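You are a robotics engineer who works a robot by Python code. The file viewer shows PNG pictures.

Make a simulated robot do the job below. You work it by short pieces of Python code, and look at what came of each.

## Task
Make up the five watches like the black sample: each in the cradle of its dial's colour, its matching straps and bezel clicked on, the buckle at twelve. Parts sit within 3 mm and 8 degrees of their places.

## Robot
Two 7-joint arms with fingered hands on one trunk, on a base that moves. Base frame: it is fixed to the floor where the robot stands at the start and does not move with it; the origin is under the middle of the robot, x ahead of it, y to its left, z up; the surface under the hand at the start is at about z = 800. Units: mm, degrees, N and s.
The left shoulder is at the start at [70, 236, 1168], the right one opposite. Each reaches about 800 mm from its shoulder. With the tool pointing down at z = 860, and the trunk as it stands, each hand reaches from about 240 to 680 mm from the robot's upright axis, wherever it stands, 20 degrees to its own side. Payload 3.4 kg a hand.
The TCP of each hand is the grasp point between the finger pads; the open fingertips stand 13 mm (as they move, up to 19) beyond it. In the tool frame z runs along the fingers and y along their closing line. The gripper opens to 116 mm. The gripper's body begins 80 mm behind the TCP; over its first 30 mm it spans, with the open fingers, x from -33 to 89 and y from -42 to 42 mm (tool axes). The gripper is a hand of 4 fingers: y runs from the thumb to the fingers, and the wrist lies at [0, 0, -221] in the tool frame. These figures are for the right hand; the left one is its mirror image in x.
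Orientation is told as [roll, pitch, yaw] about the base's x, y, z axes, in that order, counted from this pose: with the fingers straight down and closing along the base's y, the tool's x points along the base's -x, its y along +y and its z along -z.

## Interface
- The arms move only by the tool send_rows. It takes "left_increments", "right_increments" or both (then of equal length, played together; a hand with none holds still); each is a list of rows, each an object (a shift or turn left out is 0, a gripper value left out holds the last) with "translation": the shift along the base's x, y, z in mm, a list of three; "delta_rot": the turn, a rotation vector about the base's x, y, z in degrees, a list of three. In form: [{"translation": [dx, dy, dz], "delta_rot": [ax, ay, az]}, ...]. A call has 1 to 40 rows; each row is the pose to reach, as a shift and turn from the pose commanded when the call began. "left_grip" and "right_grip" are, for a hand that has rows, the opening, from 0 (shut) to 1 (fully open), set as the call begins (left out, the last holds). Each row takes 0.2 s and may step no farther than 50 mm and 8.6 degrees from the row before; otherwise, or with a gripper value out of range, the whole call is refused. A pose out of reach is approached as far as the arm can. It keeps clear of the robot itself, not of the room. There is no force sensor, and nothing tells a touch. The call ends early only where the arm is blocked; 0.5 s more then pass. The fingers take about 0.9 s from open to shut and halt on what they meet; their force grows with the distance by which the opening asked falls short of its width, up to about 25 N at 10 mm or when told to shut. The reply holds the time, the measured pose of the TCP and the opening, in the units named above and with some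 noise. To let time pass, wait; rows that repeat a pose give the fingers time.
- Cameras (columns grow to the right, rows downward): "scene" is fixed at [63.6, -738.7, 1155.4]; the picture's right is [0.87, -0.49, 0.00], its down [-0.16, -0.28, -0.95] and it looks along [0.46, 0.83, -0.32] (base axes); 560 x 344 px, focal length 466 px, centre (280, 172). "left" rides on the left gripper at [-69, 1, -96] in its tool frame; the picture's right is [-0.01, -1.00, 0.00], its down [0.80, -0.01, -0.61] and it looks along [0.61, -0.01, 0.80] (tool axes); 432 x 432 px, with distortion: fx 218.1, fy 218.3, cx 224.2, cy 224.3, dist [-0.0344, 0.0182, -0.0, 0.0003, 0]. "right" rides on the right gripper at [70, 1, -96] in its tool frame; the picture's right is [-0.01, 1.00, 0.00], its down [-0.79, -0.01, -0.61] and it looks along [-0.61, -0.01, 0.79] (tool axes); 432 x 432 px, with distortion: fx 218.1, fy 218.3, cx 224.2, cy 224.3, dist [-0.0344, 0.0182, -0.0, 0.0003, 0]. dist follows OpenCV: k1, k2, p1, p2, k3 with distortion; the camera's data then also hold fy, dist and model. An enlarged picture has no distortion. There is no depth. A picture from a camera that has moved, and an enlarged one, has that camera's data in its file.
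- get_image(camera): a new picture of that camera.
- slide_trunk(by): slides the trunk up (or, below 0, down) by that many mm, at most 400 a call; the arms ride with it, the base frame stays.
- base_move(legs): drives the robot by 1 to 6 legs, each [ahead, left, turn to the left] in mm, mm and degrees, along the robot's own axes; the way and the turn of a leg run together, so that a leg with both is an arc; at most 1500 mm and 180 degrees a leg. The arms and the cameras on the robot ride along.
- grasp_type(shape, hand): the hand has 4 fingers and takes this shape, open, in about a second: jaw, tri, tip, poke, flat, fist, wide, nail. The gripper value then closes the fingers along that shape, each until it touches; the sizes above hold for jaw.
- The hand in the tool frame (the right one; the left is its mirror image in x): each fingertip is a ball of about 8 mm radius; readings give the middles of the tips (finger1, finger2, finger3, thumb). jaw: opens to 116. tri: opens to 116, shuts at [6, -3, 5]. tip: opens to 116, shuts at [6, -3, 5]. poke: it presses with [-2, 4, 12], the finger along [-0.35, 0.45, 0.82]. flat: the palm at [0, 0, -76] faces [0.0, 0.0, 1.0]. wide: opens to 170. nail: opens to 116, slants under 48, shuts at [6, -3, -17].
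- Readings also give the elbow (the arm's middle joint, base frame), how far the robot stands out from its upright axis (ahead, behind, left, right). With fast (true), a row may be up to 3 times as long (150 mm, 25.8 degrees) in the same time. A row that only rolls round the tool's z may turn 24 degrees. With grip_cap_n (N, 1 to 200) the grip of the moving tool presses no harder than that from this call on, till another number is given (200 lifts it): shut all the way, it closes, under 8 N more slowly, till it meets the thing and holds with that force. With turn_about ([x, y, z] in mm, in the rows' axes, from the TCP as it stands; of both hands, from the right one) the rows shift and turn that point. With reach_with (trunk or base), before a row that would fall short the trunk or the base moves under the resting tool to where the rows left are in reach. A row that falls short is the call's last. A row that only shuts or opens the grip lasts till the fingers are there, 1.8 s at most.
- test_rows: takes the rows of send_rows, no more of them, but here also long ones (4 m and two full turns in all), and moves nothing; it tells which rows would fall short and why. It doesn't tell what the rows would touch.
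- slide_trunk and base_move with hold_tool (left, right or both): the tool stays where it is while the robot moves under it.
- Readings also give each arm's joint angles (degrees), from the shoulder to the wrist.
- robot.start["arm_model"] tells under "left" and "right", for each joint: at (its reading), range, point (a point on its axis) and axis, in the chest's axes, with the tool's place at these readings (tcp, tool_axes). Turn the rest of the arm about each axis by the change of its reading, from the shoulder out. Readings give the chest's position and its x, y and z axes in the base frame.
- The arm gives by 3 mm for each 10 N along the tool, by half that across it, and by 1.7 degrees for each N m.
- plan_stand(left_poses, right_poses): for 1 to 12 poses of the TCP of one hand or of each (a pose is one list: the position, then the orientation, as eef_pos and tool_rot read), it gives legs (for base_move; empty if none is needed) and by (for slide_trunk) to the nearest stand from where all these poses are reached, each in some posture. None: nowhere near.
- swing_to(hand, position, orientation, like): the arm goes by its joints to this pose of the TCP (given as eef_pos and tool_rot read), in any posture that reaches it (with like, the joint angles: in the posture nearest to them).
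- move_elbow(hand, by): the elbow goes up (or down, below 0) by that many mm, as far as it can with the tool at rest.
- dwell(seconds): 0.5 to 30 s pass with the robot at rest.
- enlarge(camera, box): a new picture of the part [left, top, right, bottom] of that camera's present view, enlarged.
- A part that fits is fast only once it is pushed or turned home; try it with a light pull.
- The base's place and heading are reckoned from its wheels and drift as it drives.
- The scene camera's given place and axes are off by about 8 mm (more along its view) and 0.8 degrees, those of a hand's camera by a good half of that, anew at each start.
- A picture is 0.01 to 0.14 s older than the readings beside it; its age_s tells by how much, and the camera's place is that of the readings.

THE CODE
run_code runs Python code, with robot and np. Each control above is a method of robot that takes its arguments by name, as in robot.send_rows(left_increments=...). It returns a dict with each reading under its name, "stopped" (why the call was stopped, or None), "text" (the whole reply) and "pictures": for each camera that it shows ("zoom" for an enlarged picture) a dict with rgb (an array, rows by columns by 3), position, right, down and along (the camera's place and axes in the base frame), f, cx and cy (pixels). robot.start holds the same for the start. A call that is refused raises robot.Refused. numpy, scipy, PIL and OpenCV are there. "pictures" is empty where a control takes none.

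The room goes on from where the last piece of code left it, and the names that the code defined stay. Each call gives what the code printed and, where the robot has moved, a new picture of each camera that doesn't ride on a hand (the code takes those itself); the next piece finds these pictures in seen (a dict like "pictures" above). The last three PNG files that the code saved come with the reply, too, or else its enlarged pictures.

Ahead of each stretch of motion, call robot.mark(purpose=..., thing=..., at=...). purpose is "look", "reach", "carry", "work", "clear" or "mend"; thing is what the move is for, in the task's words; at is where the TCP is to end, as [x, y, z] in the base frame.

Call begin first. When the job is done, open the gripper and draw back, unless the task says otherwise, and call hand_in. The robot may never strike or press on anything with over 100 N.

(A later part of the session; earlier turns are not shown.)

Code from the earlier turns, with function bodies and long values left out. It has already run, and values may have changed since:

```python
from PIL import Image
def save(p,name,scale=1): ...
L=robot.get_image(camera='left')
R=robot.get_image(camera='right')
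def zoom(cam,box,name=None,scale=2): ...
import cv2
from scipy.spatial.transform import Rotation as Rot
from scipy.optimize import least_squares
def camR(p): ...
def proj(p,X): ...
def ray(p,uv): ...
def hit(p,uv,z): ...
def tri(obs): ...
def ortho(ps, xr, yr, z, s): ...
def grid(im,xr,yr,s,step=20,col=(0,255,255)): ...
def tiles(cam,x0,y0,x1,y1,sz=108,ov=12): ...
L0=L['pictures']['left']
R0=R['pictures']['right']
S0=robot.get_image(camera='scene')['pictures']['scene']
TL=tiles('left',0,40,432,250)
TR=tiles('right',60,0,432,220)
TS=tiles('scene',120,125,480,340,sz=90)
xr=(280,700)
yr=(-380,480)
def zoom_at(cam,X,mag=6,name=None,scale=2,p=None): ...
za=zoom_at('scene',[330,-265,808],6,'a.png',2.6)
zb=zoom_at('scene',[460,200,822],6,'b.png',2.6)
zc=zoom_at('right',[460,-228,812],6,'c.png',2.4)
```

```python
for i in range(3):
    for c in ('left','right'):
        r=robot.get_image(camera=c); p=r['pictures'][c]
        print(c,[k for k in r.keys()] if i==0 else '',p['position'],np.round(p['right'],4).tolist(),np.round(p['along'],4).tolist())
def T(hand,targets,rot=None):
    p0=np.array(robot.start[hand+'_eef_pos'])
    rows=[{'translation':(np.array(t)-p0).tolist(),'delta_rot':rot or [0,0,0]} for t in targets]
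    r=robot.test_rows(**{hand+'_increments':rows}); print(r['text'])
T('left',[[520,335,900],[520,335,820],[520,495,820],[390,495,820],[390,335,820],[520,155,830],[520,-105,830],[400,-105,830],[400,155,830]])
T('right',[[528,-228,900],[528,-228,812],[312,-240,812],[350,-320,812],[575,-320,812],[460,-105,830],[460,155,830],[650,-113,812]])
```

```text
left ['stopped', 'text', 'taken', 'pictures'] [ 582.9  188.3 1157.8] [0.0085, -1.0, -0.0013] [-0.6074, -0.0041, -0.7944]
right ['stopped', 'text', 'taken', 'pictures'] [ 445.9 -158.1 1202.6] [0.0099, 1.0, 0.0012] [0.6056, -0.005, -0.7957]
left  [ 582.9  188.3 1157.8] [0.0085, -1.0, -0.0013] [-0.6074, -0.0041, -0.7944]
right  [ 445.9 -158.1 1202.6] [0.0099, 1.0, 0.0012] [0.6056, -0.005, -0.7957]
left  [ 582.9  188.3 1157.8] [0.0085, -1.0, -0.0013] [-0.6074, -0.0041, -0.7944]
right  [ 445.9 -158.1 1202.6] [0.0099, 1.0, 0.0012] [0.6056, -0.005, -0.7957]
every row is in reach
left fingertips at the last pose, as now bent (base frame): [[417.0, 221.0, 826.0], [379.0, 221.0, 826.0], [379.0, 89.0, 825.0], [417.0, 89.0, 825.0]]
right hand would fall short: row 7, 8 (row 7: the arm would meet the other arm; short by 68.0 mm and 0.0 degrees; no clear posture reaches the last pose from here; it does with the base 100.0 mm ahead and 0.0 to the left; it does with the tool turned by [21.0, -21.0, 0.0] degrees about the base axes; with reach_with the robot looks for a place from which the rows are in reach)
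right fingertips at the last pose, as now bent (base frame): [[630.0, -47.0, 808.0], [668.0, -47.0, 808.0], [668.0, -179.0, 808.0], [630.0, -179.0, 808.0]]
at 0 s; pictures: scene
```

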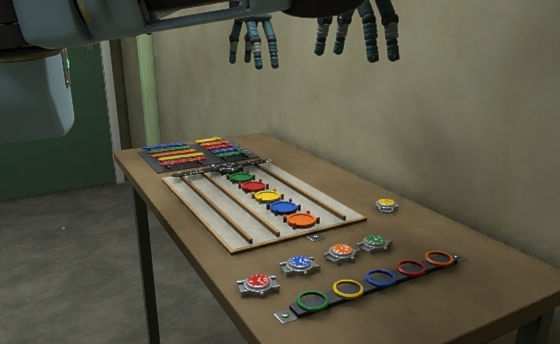

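```python
R_ref=np.diag([-1.,1,-1])
def toolR(rpy): return Rot.from_euler('xyz',rpy,degrees=True).as_matrix()@R_ref
def tips_w(st,h): return np.array(st[h+'_fingertips'])@toolR(st[h+'_tool_rot']).T+np.array(st[h+'_eef_pos'])
def draw_ball(im,p,X,r,s,col=(255,0,0)):
    o=np.asarray(p['position']); d=X-o; D=np.linalg.norm(d); d=d/D
    a=np.cross(d,[0.3,0.5,0.1]);a/=np.linalg.norm(a);b=np.cross(d,a)
    t=np.linspace(0,2*np.pi,60)[:,None]; c=X-d*r*r/D; rr=r*np.sqrt(1-r*r/D/D)
    draw_poly(im,p,c+rr*(np.cos(t)*a+np.sin(t)*b),s,col)
def draw_poly(im,p,P,s,col=(255,0,0),closed=False):
    uv=(proj(p,np.asarray(P,float))+.5)*s-.5
    cv2.polylines(im,[np.round(uv*16).astype(np.int32)],closed,col,1,cv2.LINE_AA,4)
def big(p,s): return cv2.resize(np.ascontiguousarray(p['rgb']),None,fx=s,fy=s,interpolation=cv2.INTER_CUBIC)
st=robot.start
ims=[]
for h in('left','right'):
    row=[]
    for box in ([50,150,160,260],[295,150,405,260]):
        z=zoom(h,box); im=big(z,1.3)
        for X in tips_w(st,h): draw_ball(im,z,X,8,1.3)
        row.append(im)
    ims.append(np.hstack(row))
Image.fromarray(np.vstack(ims)).save('a.png')
z=zoom('scene',[215,0,415,100]); im=big(z,2.5)
for h in('left','right'):
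    for X in tips_w(st,h): draw_ball(im,z,X,8,2.5)
Image.fromarray(im).save('b.png')
```

```text
at 0 s; pictures: a.png, b.png
```

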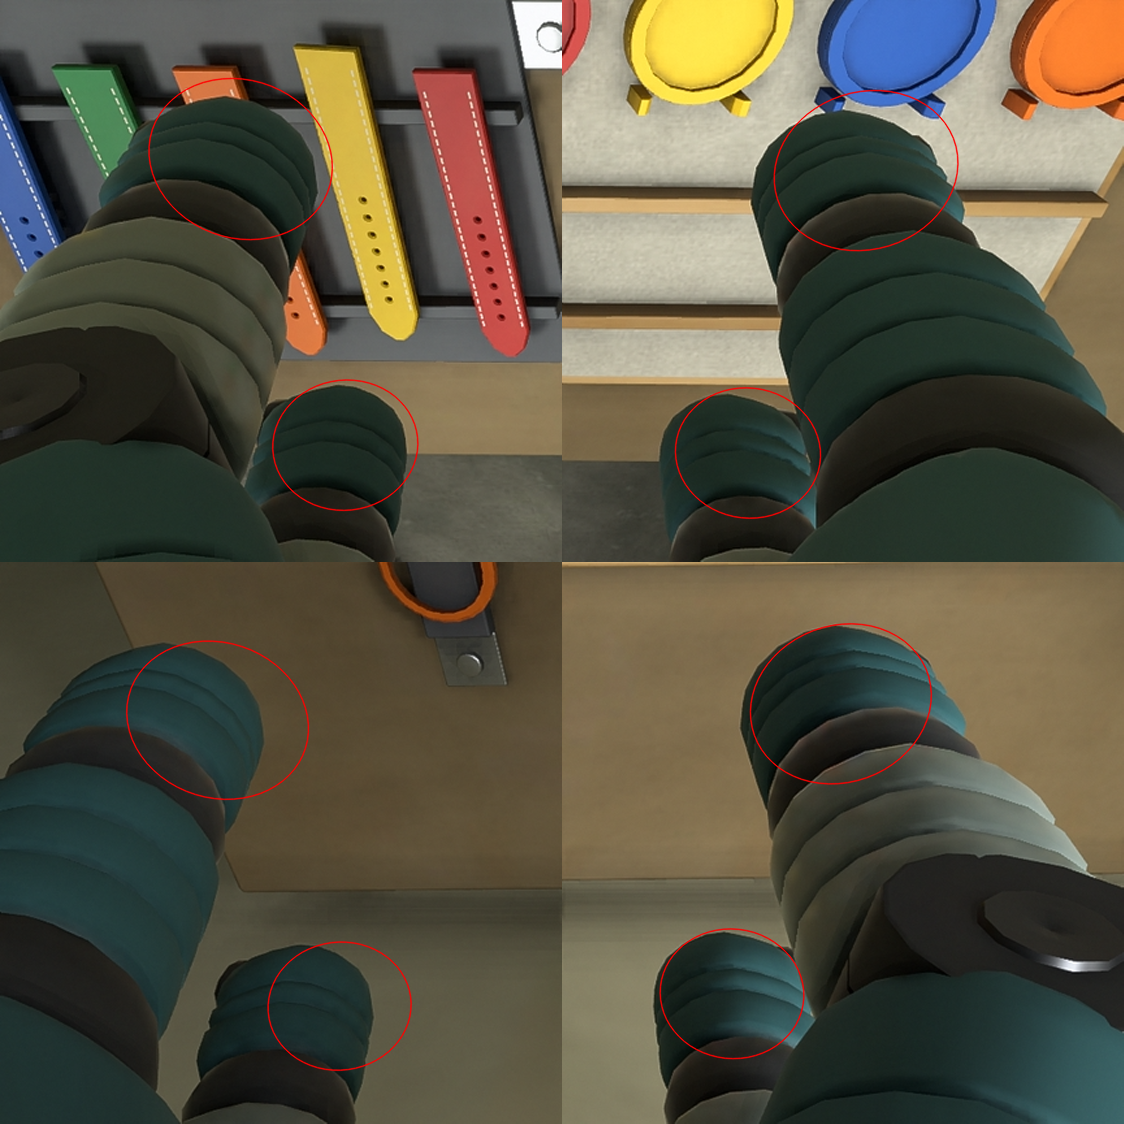

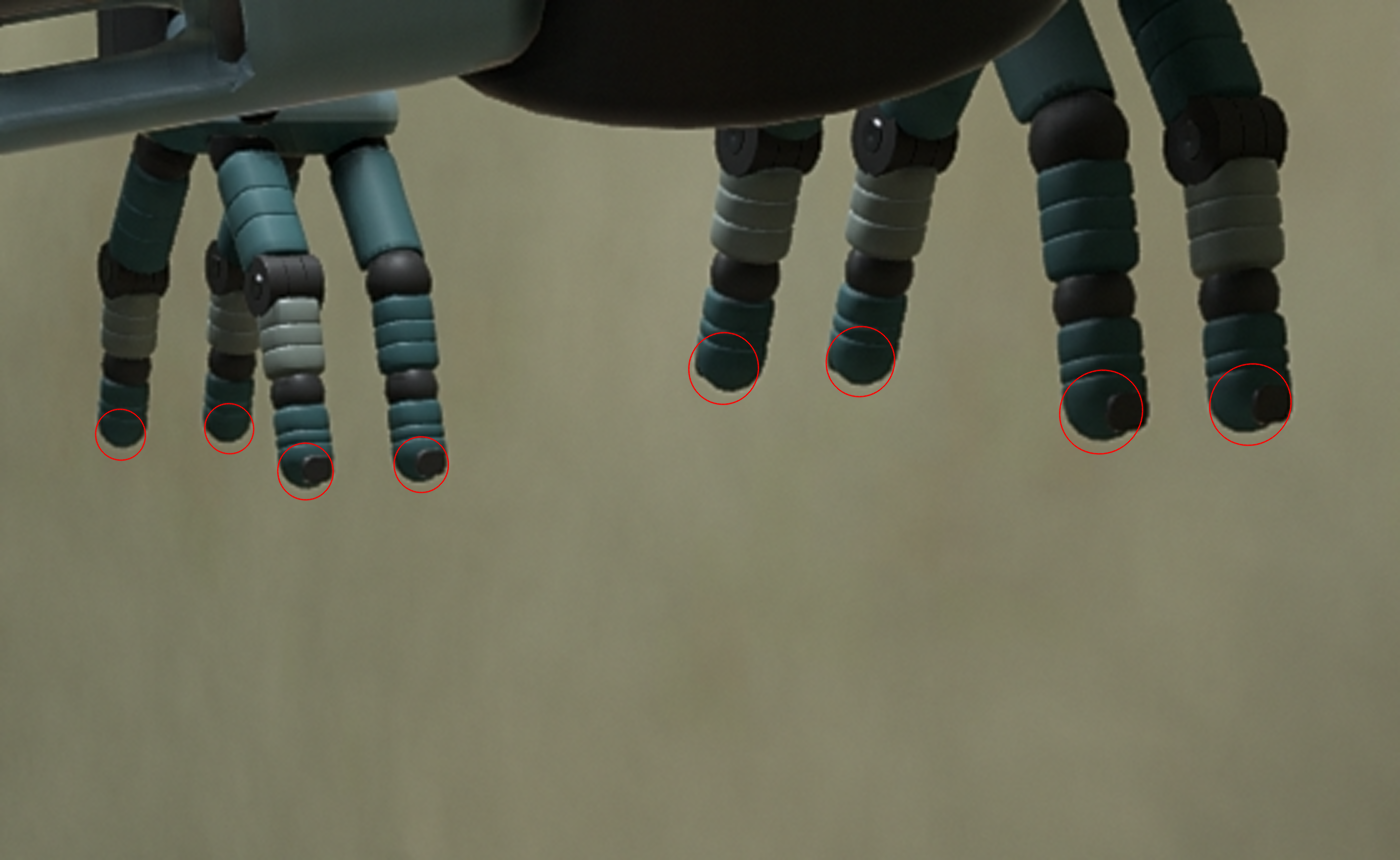

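```python
CMD={'left':[np.array([513.9,187.1,1061.8]),Rot.identity()],'right':[np.array([514.7,-160.1,1104.1]),Rot.identity()]}
ST=dict(robot.start); LOG=[]
def asR(r):
    if r is None or isinstance(r,Rot): return r
    if np.isscalar(r): return Rot.from_euler('z',r,degrees=True)
    return Rot.from_euler('xyz',r,degrees=True)
def path_rows(h,way,vmax=45,blend=18):
    # way: list of (pos,rot or None[,speed]); corner-rounded, eased path -> list of (pos,Rot)
    P=[CMD[h][0]];Q=[CMD[h][1]];V=[]
    for w in way:
        P.append(np.array(w[0],float)); Q.append(asR(w[1]) if len(w)>1 and w[1] is not None else Q[-1]); V.append(w[2] if len(w)>2 else vmax)
    pts=[];rv=[];vs=[]
    for i in range(len(V)):
        d=np.linalg.norm(P[i+1]-P[i]); a=np.degrees((Q[i+1]*Q[i].inv()).magnitude()); Lg=max(d,a*V[i]/7.0,1e-3); n=max(int(np.ceil(Lg/0.5)),1)
        for t in np.arange(n)/n:
            pts.append(P[i]+t*(P[i+1]-P[i])); rv.append((Rot.from_rotvec(t*(Q[i+1]*Q[i].inv()).as_rotvec())*Q[i]*Q[0].inv()).as_rotvec()); vs.append(V[i])
    pts.append(P[-1]);rv.append((Q[-1]*Q[0].inv()).as_rotvec());vs.append(V[-1])
    A=np.hstack([np.array(pts),np.array(rv)]);vs=np.array(vs,float);N=len(A)
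    cs=np.vstack([np.zeros(6),np.cumsum(A,0)]);B=A.copy()
    for i in range(N):
        k=min(int(blend*2),i,N-1-i); B[i]=(cs[i+k+1]-cs[i-k])/(2*k+1)
    acc=22.;v=vs.copy();v[0]=min(v[0],9);v[-1]=min(v[-1],5)
    for i in range(1,N): v[i]=min(v[i],np.sqrt(v[i-1]**2+2*acc*.5))
    for i in range(N-2,-1,-1): v[i]=min(v[i],np.sqrt(v[i+1]**2+2*acc*.5))
    t=np.concatenate([[0],np.cumsum(.5/((v[1:]+v[:-1])/2))]); n=max(int(np.ceil(t[-1])),1)
    ts=np.arange(1,n+1)/n*t[-1]; O=np.stack([np.interp(ts,t,B[:,j]) for j in range(6)],1)
    return [(o[:3],Rot.from_rotvec(o[3:])*Q[0]) for o in O]
def go(left=None,right=None,lg=None,rg=None,cap=None,hold=0,blend=18,test=False,quiet=False):
    global ST
    rows={}
    for h,w in(('left',left),('right',right)):
        if w is not None: rows[h]=path_rows(h,w,blend=blend) if len(w) else [(CMD[h][0],CMD[h][1])]
    n=max(len(r) for r in rows.values())+hold; kw={}
    for h,r in rows.items():
        r+= [r[-1]]*(n-len(r))
        kw[h+'_increments']=[{'translation':np.round(p-CMD[h][0],3).tolist(),'delta_rot':np.round(np.degrees((q*CMD[h][1].inv()).as_rotvec()),3).tolist()} for p,q in r]
    if test:
        r=robot.test_rows(**kw); print(n,r['text']); return r
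    if lg is not None: kw['left_grip']=float(lg)
    if rg is not None: kw['right_grip']=float(rg)
    if cap is not None: kw['grip_cap_n']=cap
    res=robot.send_rows(**kw); ST=res
    for h,r in rows.items(): CMD[h]=[r[-1][0].copy(),r[-1][1]]
    if res['stopped'] or 'short' in res['text']: print('!!!',res['text'])
    for h in rows:
        LOG.append((h,CMD[h][0].copy(),CMD[h][1],res))
        if not quiet: print(h,'t',res['t'],'cmd',CMD[h][0],'got',res[h+'_eef_pos'],res[h+'_tool_rot'],'w',res[h+'_width'],res[h+'_fingertips'])
    if res['stopped']: raise RuntimeError('stopped: %s'%res['stopped'])
    return res
robot.mark(purpose='reach',thing='green watch case',at=[520,-226,900])
r=robot.grasp_type(shape='tri',hand='right'); print(r['text'])
r=go(left=[([500,395,960],0)],right=[([520,-226,900],0)],lg=24/116,rg=60/116)
print(r['text']); print(r['pictures'].keys())
```

```text
t: 0.9
left_eef_pos: [513.8, 186.9, 1062.2]
left_tool_rot: [0.0, 0.2, 0.0]
left_width: 116.0
left_shape: jaw
left_fingertips: [[-19.1, 65.8, 5.0], [19.3, 66.6, 5.4], [19.1, -65.7, 5.2], [-19.0, -65.8, 5.0]]
left_joint angles: [85.4, 36.4, -62.6, 87.4, -95.3, 114.3, -41.0]
left_elbow: [304.7, 378.7, 1161.9]
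right_eef_pos: [514.7, -160.3, 1104.6]
right_tool_rot: [0.0, 0.1, 0.1]
right_width: 116.0
right_shape: tri
right_fingertips: [[19.7, 66.2, 4.9], [-18.7, 65.8, 4.6], [-19.3, -66.6, 4.9], [19.6, -66.8, 4.8]]
right_joint angles: [97.2, 32.0, -71.4, 81.3, -87.1, 113.0, 140.8]
right_elbow: [314.0, -359.9, 1208.0]
trunk travel left (down, up): [-675.0, 265.0]
robot x, y, heading: [-1.6, -0.4, 0.0]
stands out: [609.0, 263.0, 454.0, 432.0]
chest position: [3.5, 0.2, 1167.4]
chest axes: [[1.0, 0.0, -0.0033], [0.0, 1.0, -0.0001], [0.0033, 0.0001, 1.0]]
left t 3.7 cmd [500. 395. 960.] got [497.3, 395.5, 961.1] [0.0, 0.2, 0.0] w 24.4 [[-18.8, 20.1, 4.9], [19.4, 20.5, 4.9], [19.0, -19.1, 5.0], [-18.6, -19.5, 3.8]]
right t 3.7 cmd [ 520. -226.  900.] got [518.0, -226.8, 902.1] [0.0, 0.1, 0.1] w 59.7 [[19.0, 37.8, 4.2], [-18.8, 37.7, 5.6], [-18.7, -37.4, 4.9], [18.8, -37.4, 5.3]]
t: 3.7
left_eef_pos: [497.3, 395.5, 961.1]
left_tool_rot: [0.0, 0.2, 0.0]
left_width: 24.4
left_shape: jaw
left_fingertips: [[-18.8, 20.1, 4.9], [19.4, 20.5, 4.9], [19.0, -19.1, 5.0], [-18.6, -19.5, 3.8]]
left_joint angles: [79.3, 66.9, -74.2, 88.8, -94.3, 95.8, -68.9]
left_elbow: [202.5, 476.8, 1154.1]
right_eef_pos: [518.0, -226.8, 902.1]
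right_tool_rot: [0.0, 0.1, 0.1]
right_width: 59.7
right_shape: tri
right_fingertips: [[19.0, 37.8, 4.2], [-18.8, 37.7, 5.6], [-18.7, -37.4, 4.9], [18.8, -37.4, 5.3]]
right_joint angles: [81.7, 46.7, -86.7, 90.2, -95.7, 87.3, 133.5]
right_elbow: [276.3, -416.5, 1143.6]
left joints allow a turn about the tool's z of: [100.0, -240.0]
right joints allow a turn about the tool's z of: [40.0, -300.0]
trunk travel left (down, up): [-675.0, 265.0]
robot x, y, heading: [-1.6, -0.4, 0.0]
stands out: [592.0, 263.0, 541.0, 482.0]
chest position: [2.6, 1.5, 1171.3]
chest axes: [[1.0, 0.0, -0.0029], [0.0, 1.0, -0.0004], [0.0029, 0.0004, 1.0]]
dict_keys([])
at 4 s; pictures: scene
```

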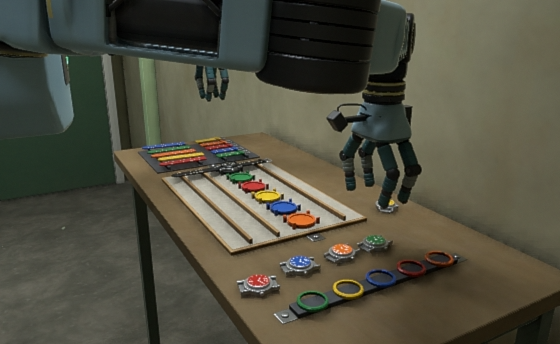

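```python
def pic(c): return robot.get_image(camera=c)['pictures'][c]
def intool(p,st,h):
    Rt=toolR(st[h+'_tool_rot']); return Rt.T@(p['position']-np.array(st[h+'_eef_pos'])), camR(p)@Rt
L1=pic('left');R1=pic('right');ST1=ST
print(intool(L0,robot.start,'left'),intool(L1,ST,'left'),intool(R0,robot.start,'right'),intool(R1,ST,'right'),sep='\n')
save(L1,'a.png',2);save(R1,'b.png',2)
TL1=tiles('left',60,0,432,300,sz=120); TR1=tiles('right',40,0,432,260,sz=120)
```

```text
(array([-68.66,   1.2 , -96.24]), array([[-0.01, -1.  ,  0.  ],
       [ 0.8 , -0.01, -0.6 ],
       [ 0.6 , -0.  ,  0.8 ]]))
(array([-69.06,   1.3 , -96.44]), array([[-0.01, -1.  , -0.  ],
       [ 0.8 , -0.01, -0.61],
       [ 0.61, -0.01,  0.8 ]]))
(array([ 68.97,   2.12, -98.38]), array([[-0.01,  1.  , -0.  ],
       [-0.79, -0.01, -0.61],
       [-0.61, -0.01,  0.79]]))
(array([ 69.57,  -1.08, -98.38]), array([[-0.01,  1.  , -0.  ],
       [-0.8 , -0.01, -0.61],
       [-0.61, -0.01,  0.8 ]]))
at 4 s; pictures: a.png, b.png
```

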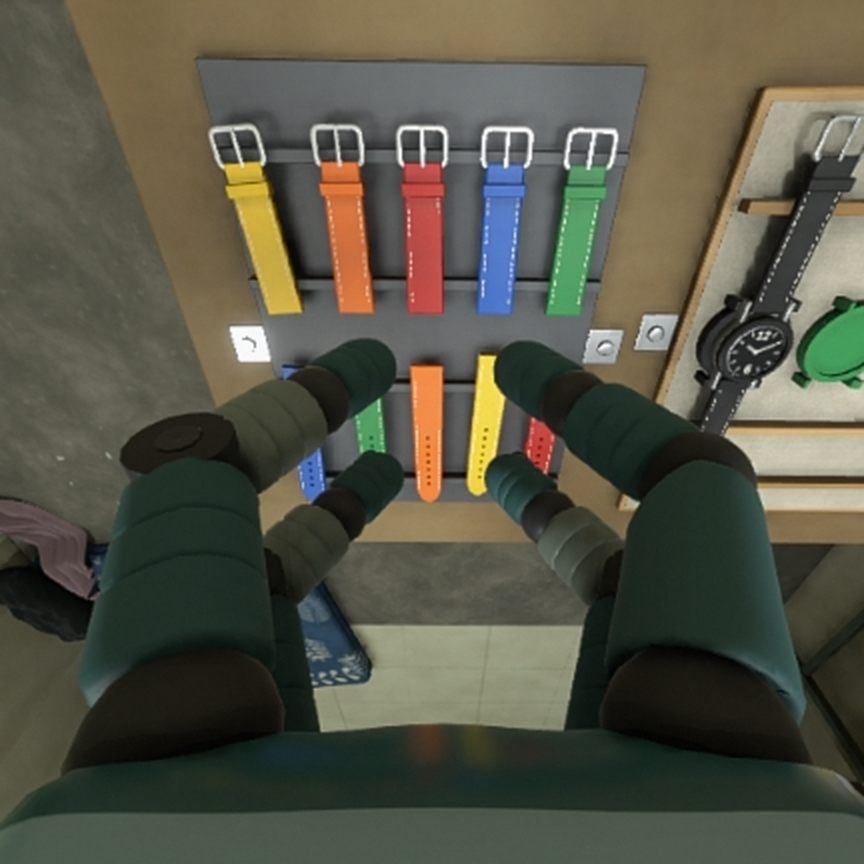

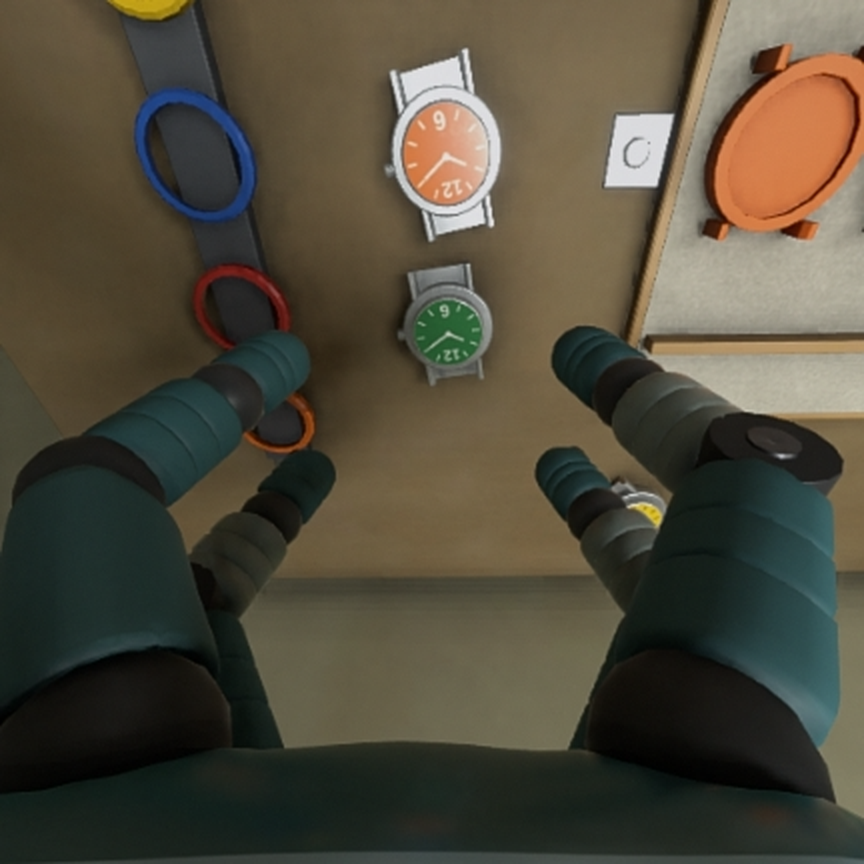

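```python
from scipy.ndimage import map_coordinates, gaussian_filter1d, gaussian_filter
def best(ps,X,m=0):
    b=None
    for p in ps:
        u,v=proj(p,X);h,w=p['rgb'].shape[:2]; d=min(u,v,w-u,h-v)/p['f']
        if b is None or d>b[0]: b=(d,p)
    return b[1]
def sample(ps,P):
    # colour at 3D points from the tile where each lies deepest
    if isinstance(ps,dict): ps=[ps]
    out=np.full(P.shape[:-1]+(3,),np.nan); bd=np.full(P.shape[:-1],0.)
    for p in ps:
        uv=proj(p,P);h,w=p['rgb'].shape[:2]
        d=np.minimum(np.minimum(uv[...,0],w-1-uv[...,0]),np.minimum(uv[...,1],h-1-uv[...,1]))
        d=np.where(d>1,np.minimum(d,30)+p['f']*0.02,-1)
        m=d>bd
        if m.any():
            out[m]=np.stack([map_coordinates(p['rgb'][...,k].astype(float),[uv[m][:,1],uv[m][:,0]],order=1) for k in range(3)],-1); bd[m]=d[m]
    return out
def chroma(c): return c.max(-1)-c.min(-1)
def fit_circle(ps,c,z,r,w=3,f=chroma,sign=-1,angs=None,it=3,fixr=False):
    c=np.array(c[:2],float); a=np.radians(np.arange(0,360,4) if angs is None else np.array(angs))
    for k in range(it):
        rs=np.arange(r-w,r+w,.05); P=np.stack([c[0]+np.cos(a)[:,None]*rs,c[1]+np.sin(a)[:,None]*rs,np.full((len(a),len(rs)),z)],-1)
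        g=sign*gaussian_filter1d(f(sample(ps,P)),4,axis=1,order=1); ok=~np.isnan(g).any(1); g=np.nan_to_num(g); i=g.argmax(1); ok&=g.max(1)>0.3*np.median(g.max(1)[ok])
        E=P[np.arange(len(a)),i][ok][:,:2]
        s=least_squares(lambda q:np.linalg.norm(E-q[:2],axis=1)-(r if fixr else q[2]),[*c,r],loss='cauchy',f_scale=.15)
        c=s.x[:2]; r=r if fixr else s.x[2]; w=max(w*.6,1.)
    return c,r,np.median(np.abs(s.fun))
CASE0={'green':(527,-228),'orange':(460,-228),'blue':(381,-229),'red':(305,-245),'yellow':(651,-113)}
for k in('green','orange','yellow'):
    print(k,'R0',fit_circle(TR,CASE0[k],814,15))
for k in('green','orange'):
    print(k,'R1',fit_circle(TR1,CASE0[k],814,15))
for k,c in {'green':(530,-225),'orange':(463,-225),'blue':(386,-226),'red':(308,-241),'yellow':(653,-110)}.items():
    print(k,'S',fit_circle(TS,c,814,15,w=6,it=5))
xr=(420,580);yr=(-350,-60)
Image.fromarray(np.vstack([grid(ortho(ps,xr,yr,814,4),xr,yr,4,20) for ps in([R0]+TR,[R1]+TR1)])).save('a.png')
```

```text
green R0 (array([ 526.31, -227.92]), np.float64(14.974431048646707), np.float64(0.028239891753455204))
orange R0 (array([ 459.73, -228.06]), np.float64(15.082397816459661), np.float64(0.02543588243689321))
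yellow R0 (array([ 648.8, -113.5]), np.float64(15.045970743972463), np.float64(0.07081871427071462))
green R1 (array([ 525.63, -228.93]), np.float64(15.07371413662424), np.float64(0.02559252066636475))
orange R1 (array([ 458.7 , -229.07]), np.float64(15.195282184142592), np.float64(0.02139950359994547))
green S (array([ 528.21, -223.26]), np.float64(14.71780290744667), np.float64(0.19708983789180223))
orange S (array([ 462.16, -222.94]), np.float64(15.02876029176461), np.float64(0.07509381786802294))
blue S (array([ 385.19, -223.81]), np.float64(14.990832607220222), np.float64(0.050976028737909296))
red S (array([ 308.4 , -240.65]), np.float64(14.957100158364094), np.float64(0.05505278724003837))
yellow S (array([ 651.53, -109.36]), np.float64(15.05342525673739), np.float64(0.13924418949462236))
at 4 s; pictures: a.png
```

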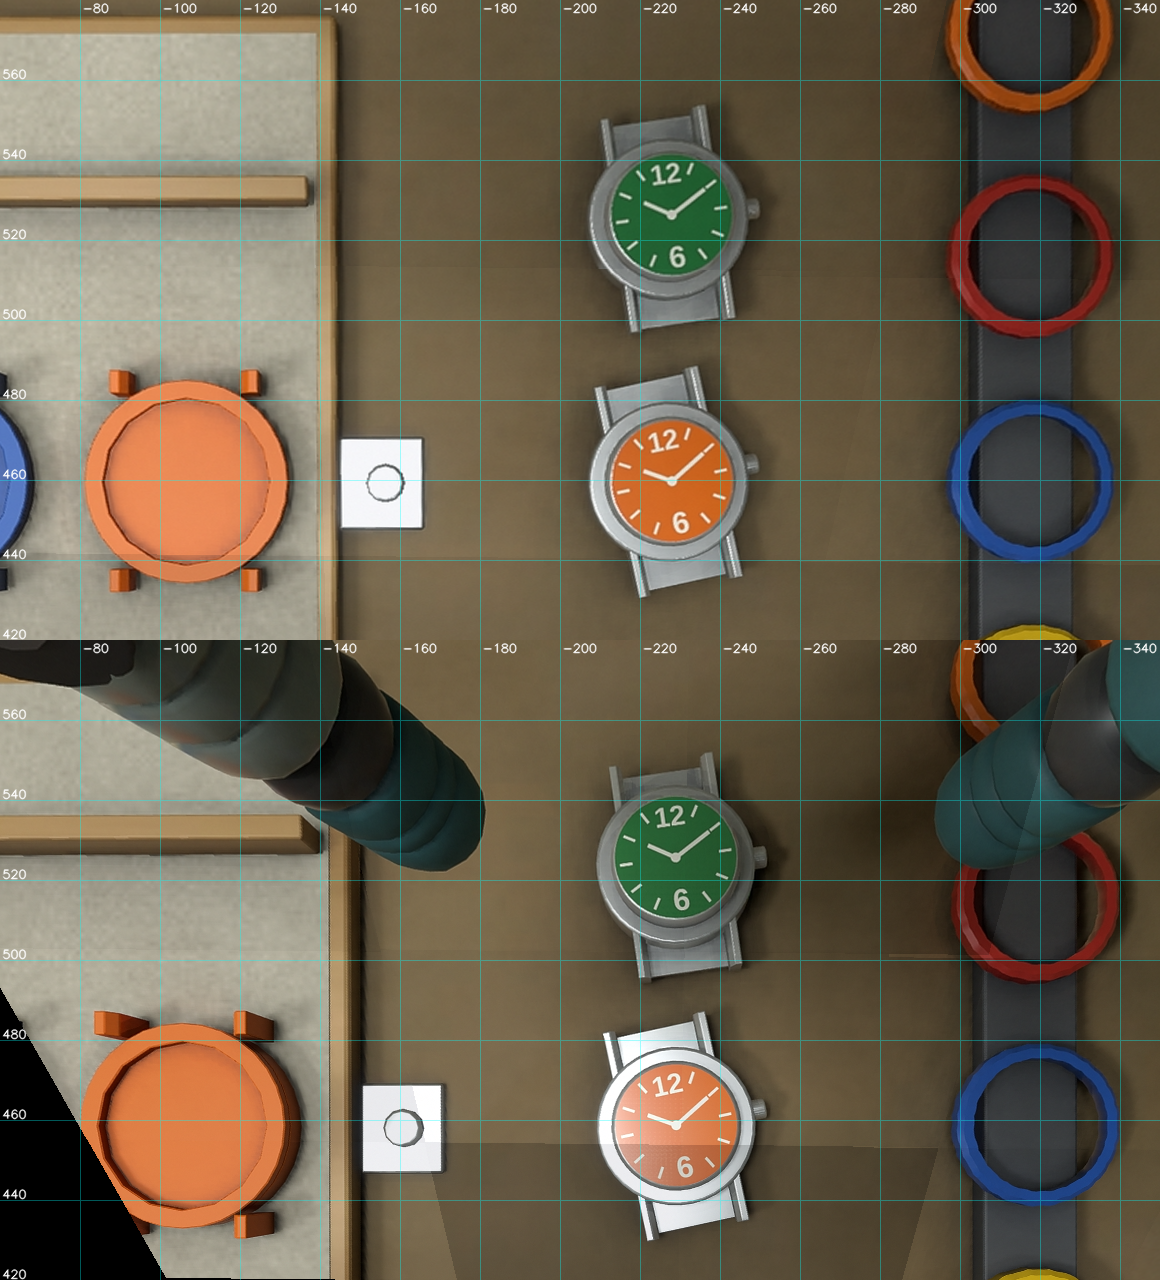

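```python
r=robot.dwell(seconds=0.5); ST=r
for h in('left','right'):
    p=pic(h); print(h,r[h+'_eef_pos'],r[h+'_tool_rot'],p['position'],intool(p,r,h)[0],np.round(intool(p,r,h)[1],4).tolist())
print(L1['position'],R1['position'], r['chest position'])
def fk(h,st):
    m=robot.start['arm_model'][h]; q=np.array(st[h+'_joint angles'])-np.array(m['at'])
    Rm=np.eye(3);t=np.zeros(3)
    for i in range(7):
        Ri=Rot.from_rotvec(np.radians(q[i])*np.array(m['axis'][i])).as_matrix(); pi=np.array(m['point'][i])
        t=t+Rm@(pi-Ri@pi); Rm=Rm@Ri
    C=np.array(st['chest axes']).T
    return C@(Rm@np.array(m['tcp'])+t)+np.array(st['chest position'])
for s in (robot.start,ST1,r):
    for h in('left','right'): print(h,fk(h,s),s[h+'_eef_pos'])
```

```text
left [497.4, 395.5, 961.0] [0.0, 0.2, 0.0] [ 566.8  396.9 1057.2] [-69.06   1.4  -96.44] [[-0.0098, -1.0, -0.0016], [0.796, -0.0068, -0.6052], [0.6051, -0.0072, 0.7961]]
right [517.9, -226.5, 902.5] [0.0, 0.1, 0.1] [ 448.5 -227.8 1001. ] [ 69.57  -1.18 -98.38] [[-0.0113, 1.0, -0.0001], [-0.7951, -0.0091, -0.6064], [-0.6064, -0.0068, 0.7951]]
[ 566.7  396.8 1057.3] [ 448.6 -228.  1000.6] [2.6, 1.6, 1171.3]
left [ 509.35  186.96 1062.72] [513.9, 187.1, 1061.8]
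right [ 511.18 -160.02 1105.64] [514.7, -160.1, 1104.1]
left [492.93 395.95 961.86] [497.3, 395.5, 961.1]
right [ 514.78 -226.5   904.59] [518.0, -226.8, 902.1]
left [492.93 396.03 961.82] [497.4, 395.5, 961.0]
right [ 514.94 -225.97  905.44] [517.9, -226.5, 902.5]
at 4 s; pictures: scene
```

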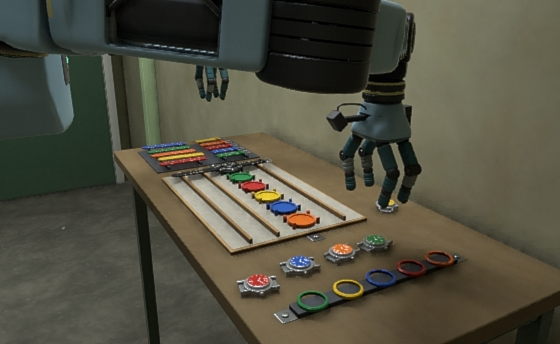

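```python
def with_pose(p,pos,Rm):
    q=dict(p); q['position']=np.array(pos,float); q['right'],q['down'],q['along']=Rm[0],Rm[1],Rm[2]; return q
MOUNT={'left':[np.array([-69.06,1.35,-96.44]),intool(pic('left'),ST,'left')[1]],'right':[np.array([69.57,1.0,-96.4]),intool(pic('right'),ST,'right')[1]]}
for h in MOUNT:
    U,_,Vt=np.linalg.svd(MOUNT[h][1]); MOUNT[h][1]=U@Vt
MOUNT0={h:[MOUNT[h][0].copy(),MOUNT[h][1].copy()] for h in MOUNT}
def toolcam(p,h,M=None):
    M=M or MOUNT[h]; return with_pose(p,M[0],M[1])
FZ={}
ims=[]
for h in('left','right'):
    row=[]
    for i,X in enumerate(ST[h+'_fingertips']):
        z=toolcam(zoom_at(h,X,6,p=toolcam(pic(h),h)),h); FZ[h,i]=(z,np.array(X)); im=big(z,1); draw_ball(im,z,np.array(X),8,1); row.append(im)
    ims.append(np.hstack(row))
Image.fromarray(np.vstack(ims)).save('a.png')
z=zoom_at('scene',[518,-227,915],6); im=big(z,2)
for X in tips_w(ST,'right'): draw_ball(im,z,X,8,2)
Image.fromarray(im).save('b.png'); SZ1=z
```

```text
at 4 s; pictures: a.png, b.png
```

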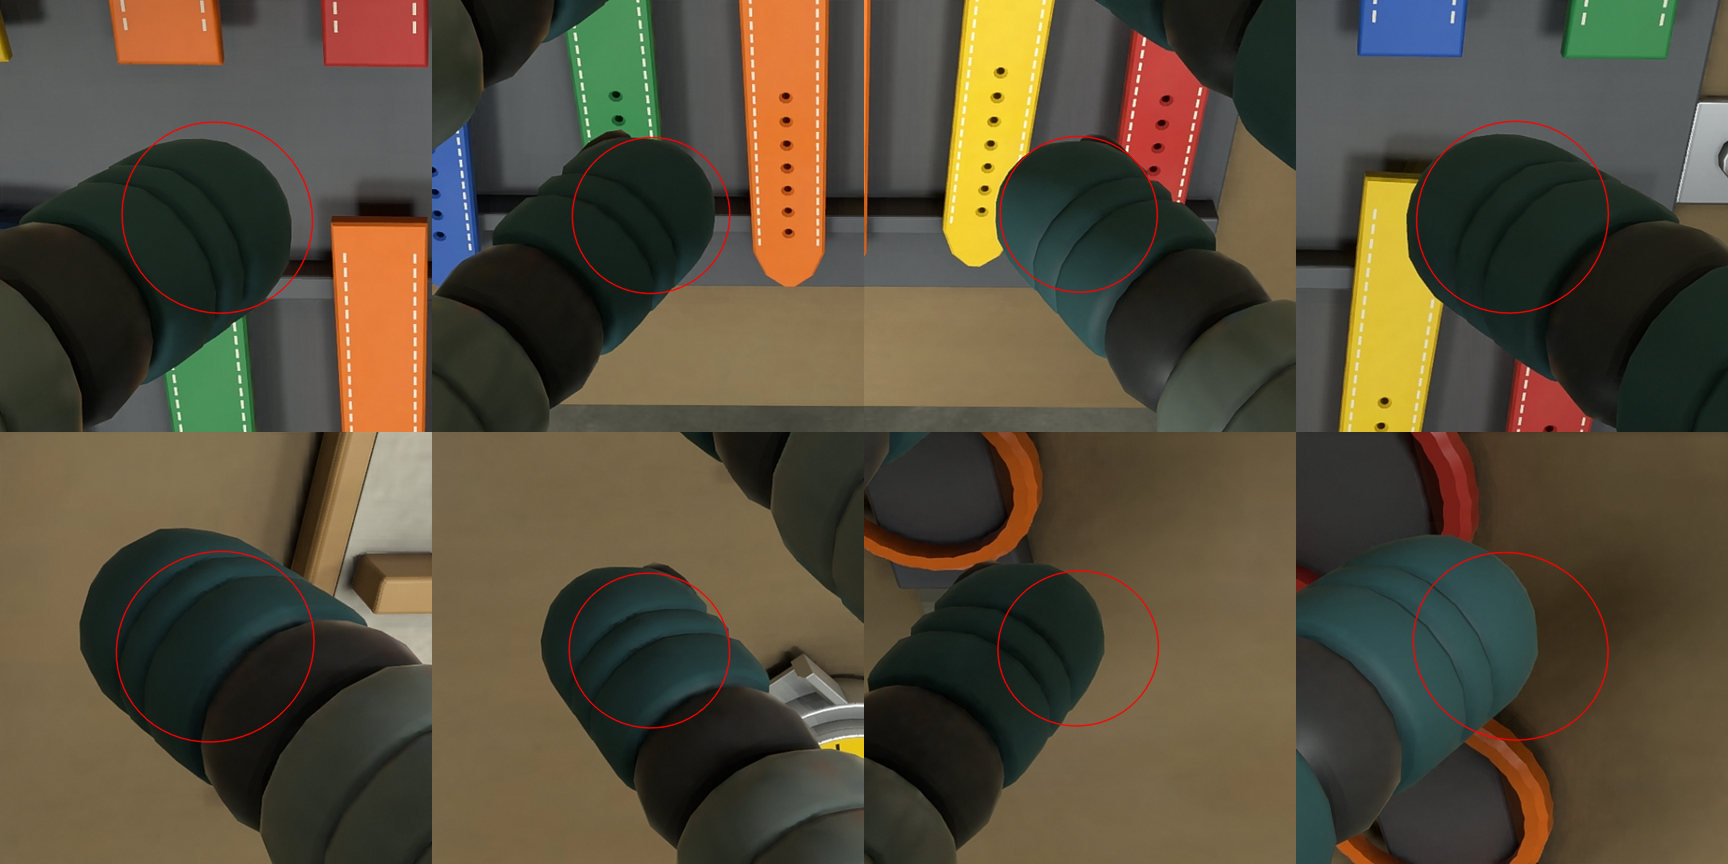

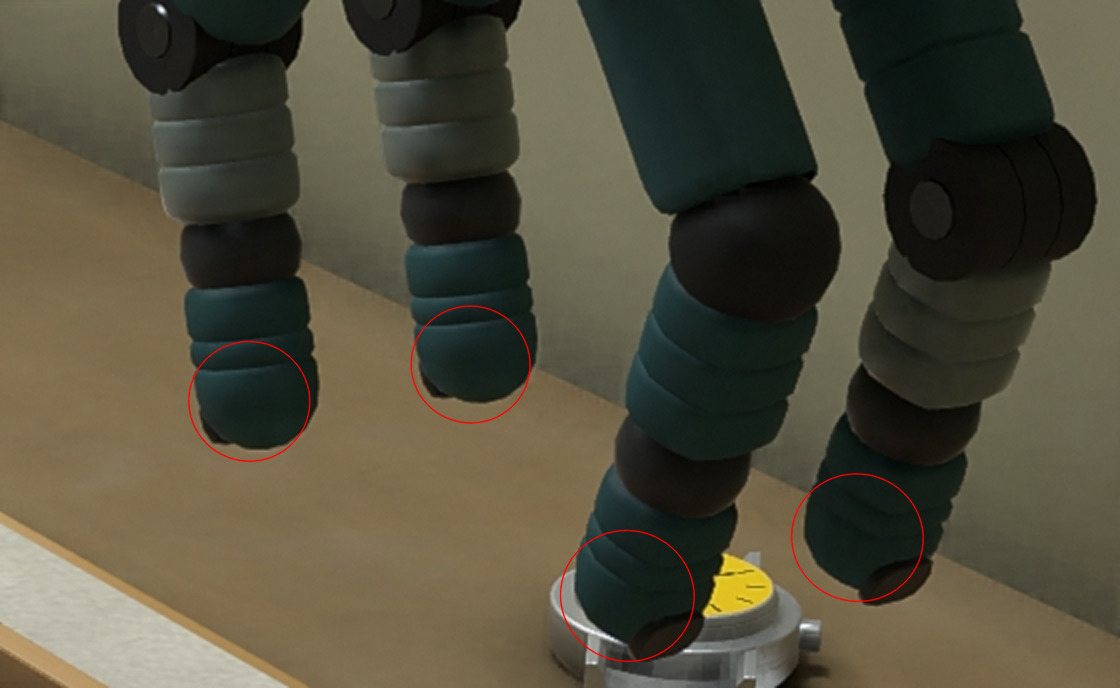

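```python
def fit_circle2(ps,c,z,r,w=2,angs=None,it=3,fixr=False,out=False):
    c=np.array(c[:2],float); a=np.radians(np.arange(0,360,3) if angs is None else np.array(angs))
    for k in range(it):
        rs=np.arange(r-w,r+w,.05); P=np.stack([c[0]+np.cos(a)[:,None]*rs,c[1]+np.sin(a)[:,None]*rs,np.full((len(a),len(rs)),z)],-1)
        g=np.linalg.norm(gaussian_filter1d(sample(ps,P),4,axis=1,order=1),axis=-1); ok=~np.isnan(g).any(1); g=np.nan_to_num(g); i=g.argmax(1); ok&=(g.max(1)>0.3*np.median(g.max(1)[ok]))&(i>1)&(i<len(rs)-2)
        E=P[np.arange(len(a)),i][ok][:,:2]
        s=least_squares(lambda q:np.linalg.norm(E-q[:2],axis=1)-(r if fixr else q[2]),[*c,r],loss='cauchy',f_scale=.1)
        c=s.x[:2]; r=r if fixr else s.x[2]; w=max(w*.6,.6)
    return c,round(float(r),2),round(float(np.median(np.abs(s.fun))),3),int(ok.sum())
CR0={'green':155,'red':90,'yellow':25,'blue':-40,'orange':-105.5}
for n,ps,off in(('L0',TL,(0,1.5)),('R0',TR,(0,-1)),('R1',TR1,(-1.3,0)),('S',TS,(4,2))):
    for k,y in CR0.items():
        try: print(n,k,fit_circle2(ps,(460+off[0],y+off[1]),815,25.3,w=2.5,it=4))
        except Exception as e: pass
xr=(315,600);yr=(190,530)
Image.fromarray(grid(ortho([L1]+TL1,xr,yr,817,4),xr,yr,4,20)).save('a.png')
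Image.fromarray(grid(ortho([L0]+TL,xr,yr,817,4),xr,yr,4,20)).save('b.png')
xr=(420,500);yr=(-140,260)
Image.fromarray(np.vstack([grid(ortho(ps,xr,yr,815,4),xr,yr,4,20) for ps in(TL,TR,TS)])).save('c.png')
```

```text
L0 green (array([462.16, 155.38]), 24.84, 0.088, 120)
L0 red (array([462.04,  91.41]), 24.8, 0.085, 120)
L0 yellow (array([461.92,  27.61]), 24.8, 0.048, 120)
L0 blue (array([461.71, -36.27]), 24.81, 0.065, 119)
L0 orange (array([ 461.01, -102.02]), 26.08, 0.129, 108)
R0 green (array([459.1 , 152.44]), 25.27, 0.105, 51)
R0 red (array([459.18,  87.72]), 25.12, 0.055, 120)
R0 yellow (array([459.28,  22.93]), 25.12, 0.05, 120)
R0 blue (array([459.44, -41.68]), 25.12, 0.067, 120)
R0 orange (array([ 459.55, -106.72]), 25.03, 0.051, 120)
numpy/_core/fromnumeric.py:3860: RuntimeWarning: Mean of empty slice.
  return _methods._mean(a, axis=axis, dtype=dtype,
numpy/_core/_methods.py:144: RuntimeWarning: invalid value encountered in scalar divide
  ret = ret.dtype.type(ret / rcount)
R1 green (array([458.7, 155. ]), 25.3, nan, 0)
R1 red (array([458.7,  90. ]), 25.3, nan, 0)
R1 yellow (array([458.7,  25. ]), 25.3, nan, 0)
R1 blue (array([458.7, -40. ]), 25.3, nan, 0)
R1 orange (array([ 458.48, -106.12]), 25.32, 0.096, 99)
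S green (array([464.57, 156.99]), 25.97, 0.176, 99)
S red (array([463.39,  91.14]), 26.45, 0.174, 92)
S yellow (array([463.45,  27.34]), 25.61, 0.188, 109)
S blue (array([464.53, -37.78]), 24.7, 0.173, 79)
S orange (array([ 464.06, -102.7 ]), 24.73, 0.165, 82)
at 4 s; pictures: a.png, b.png, c.png
```

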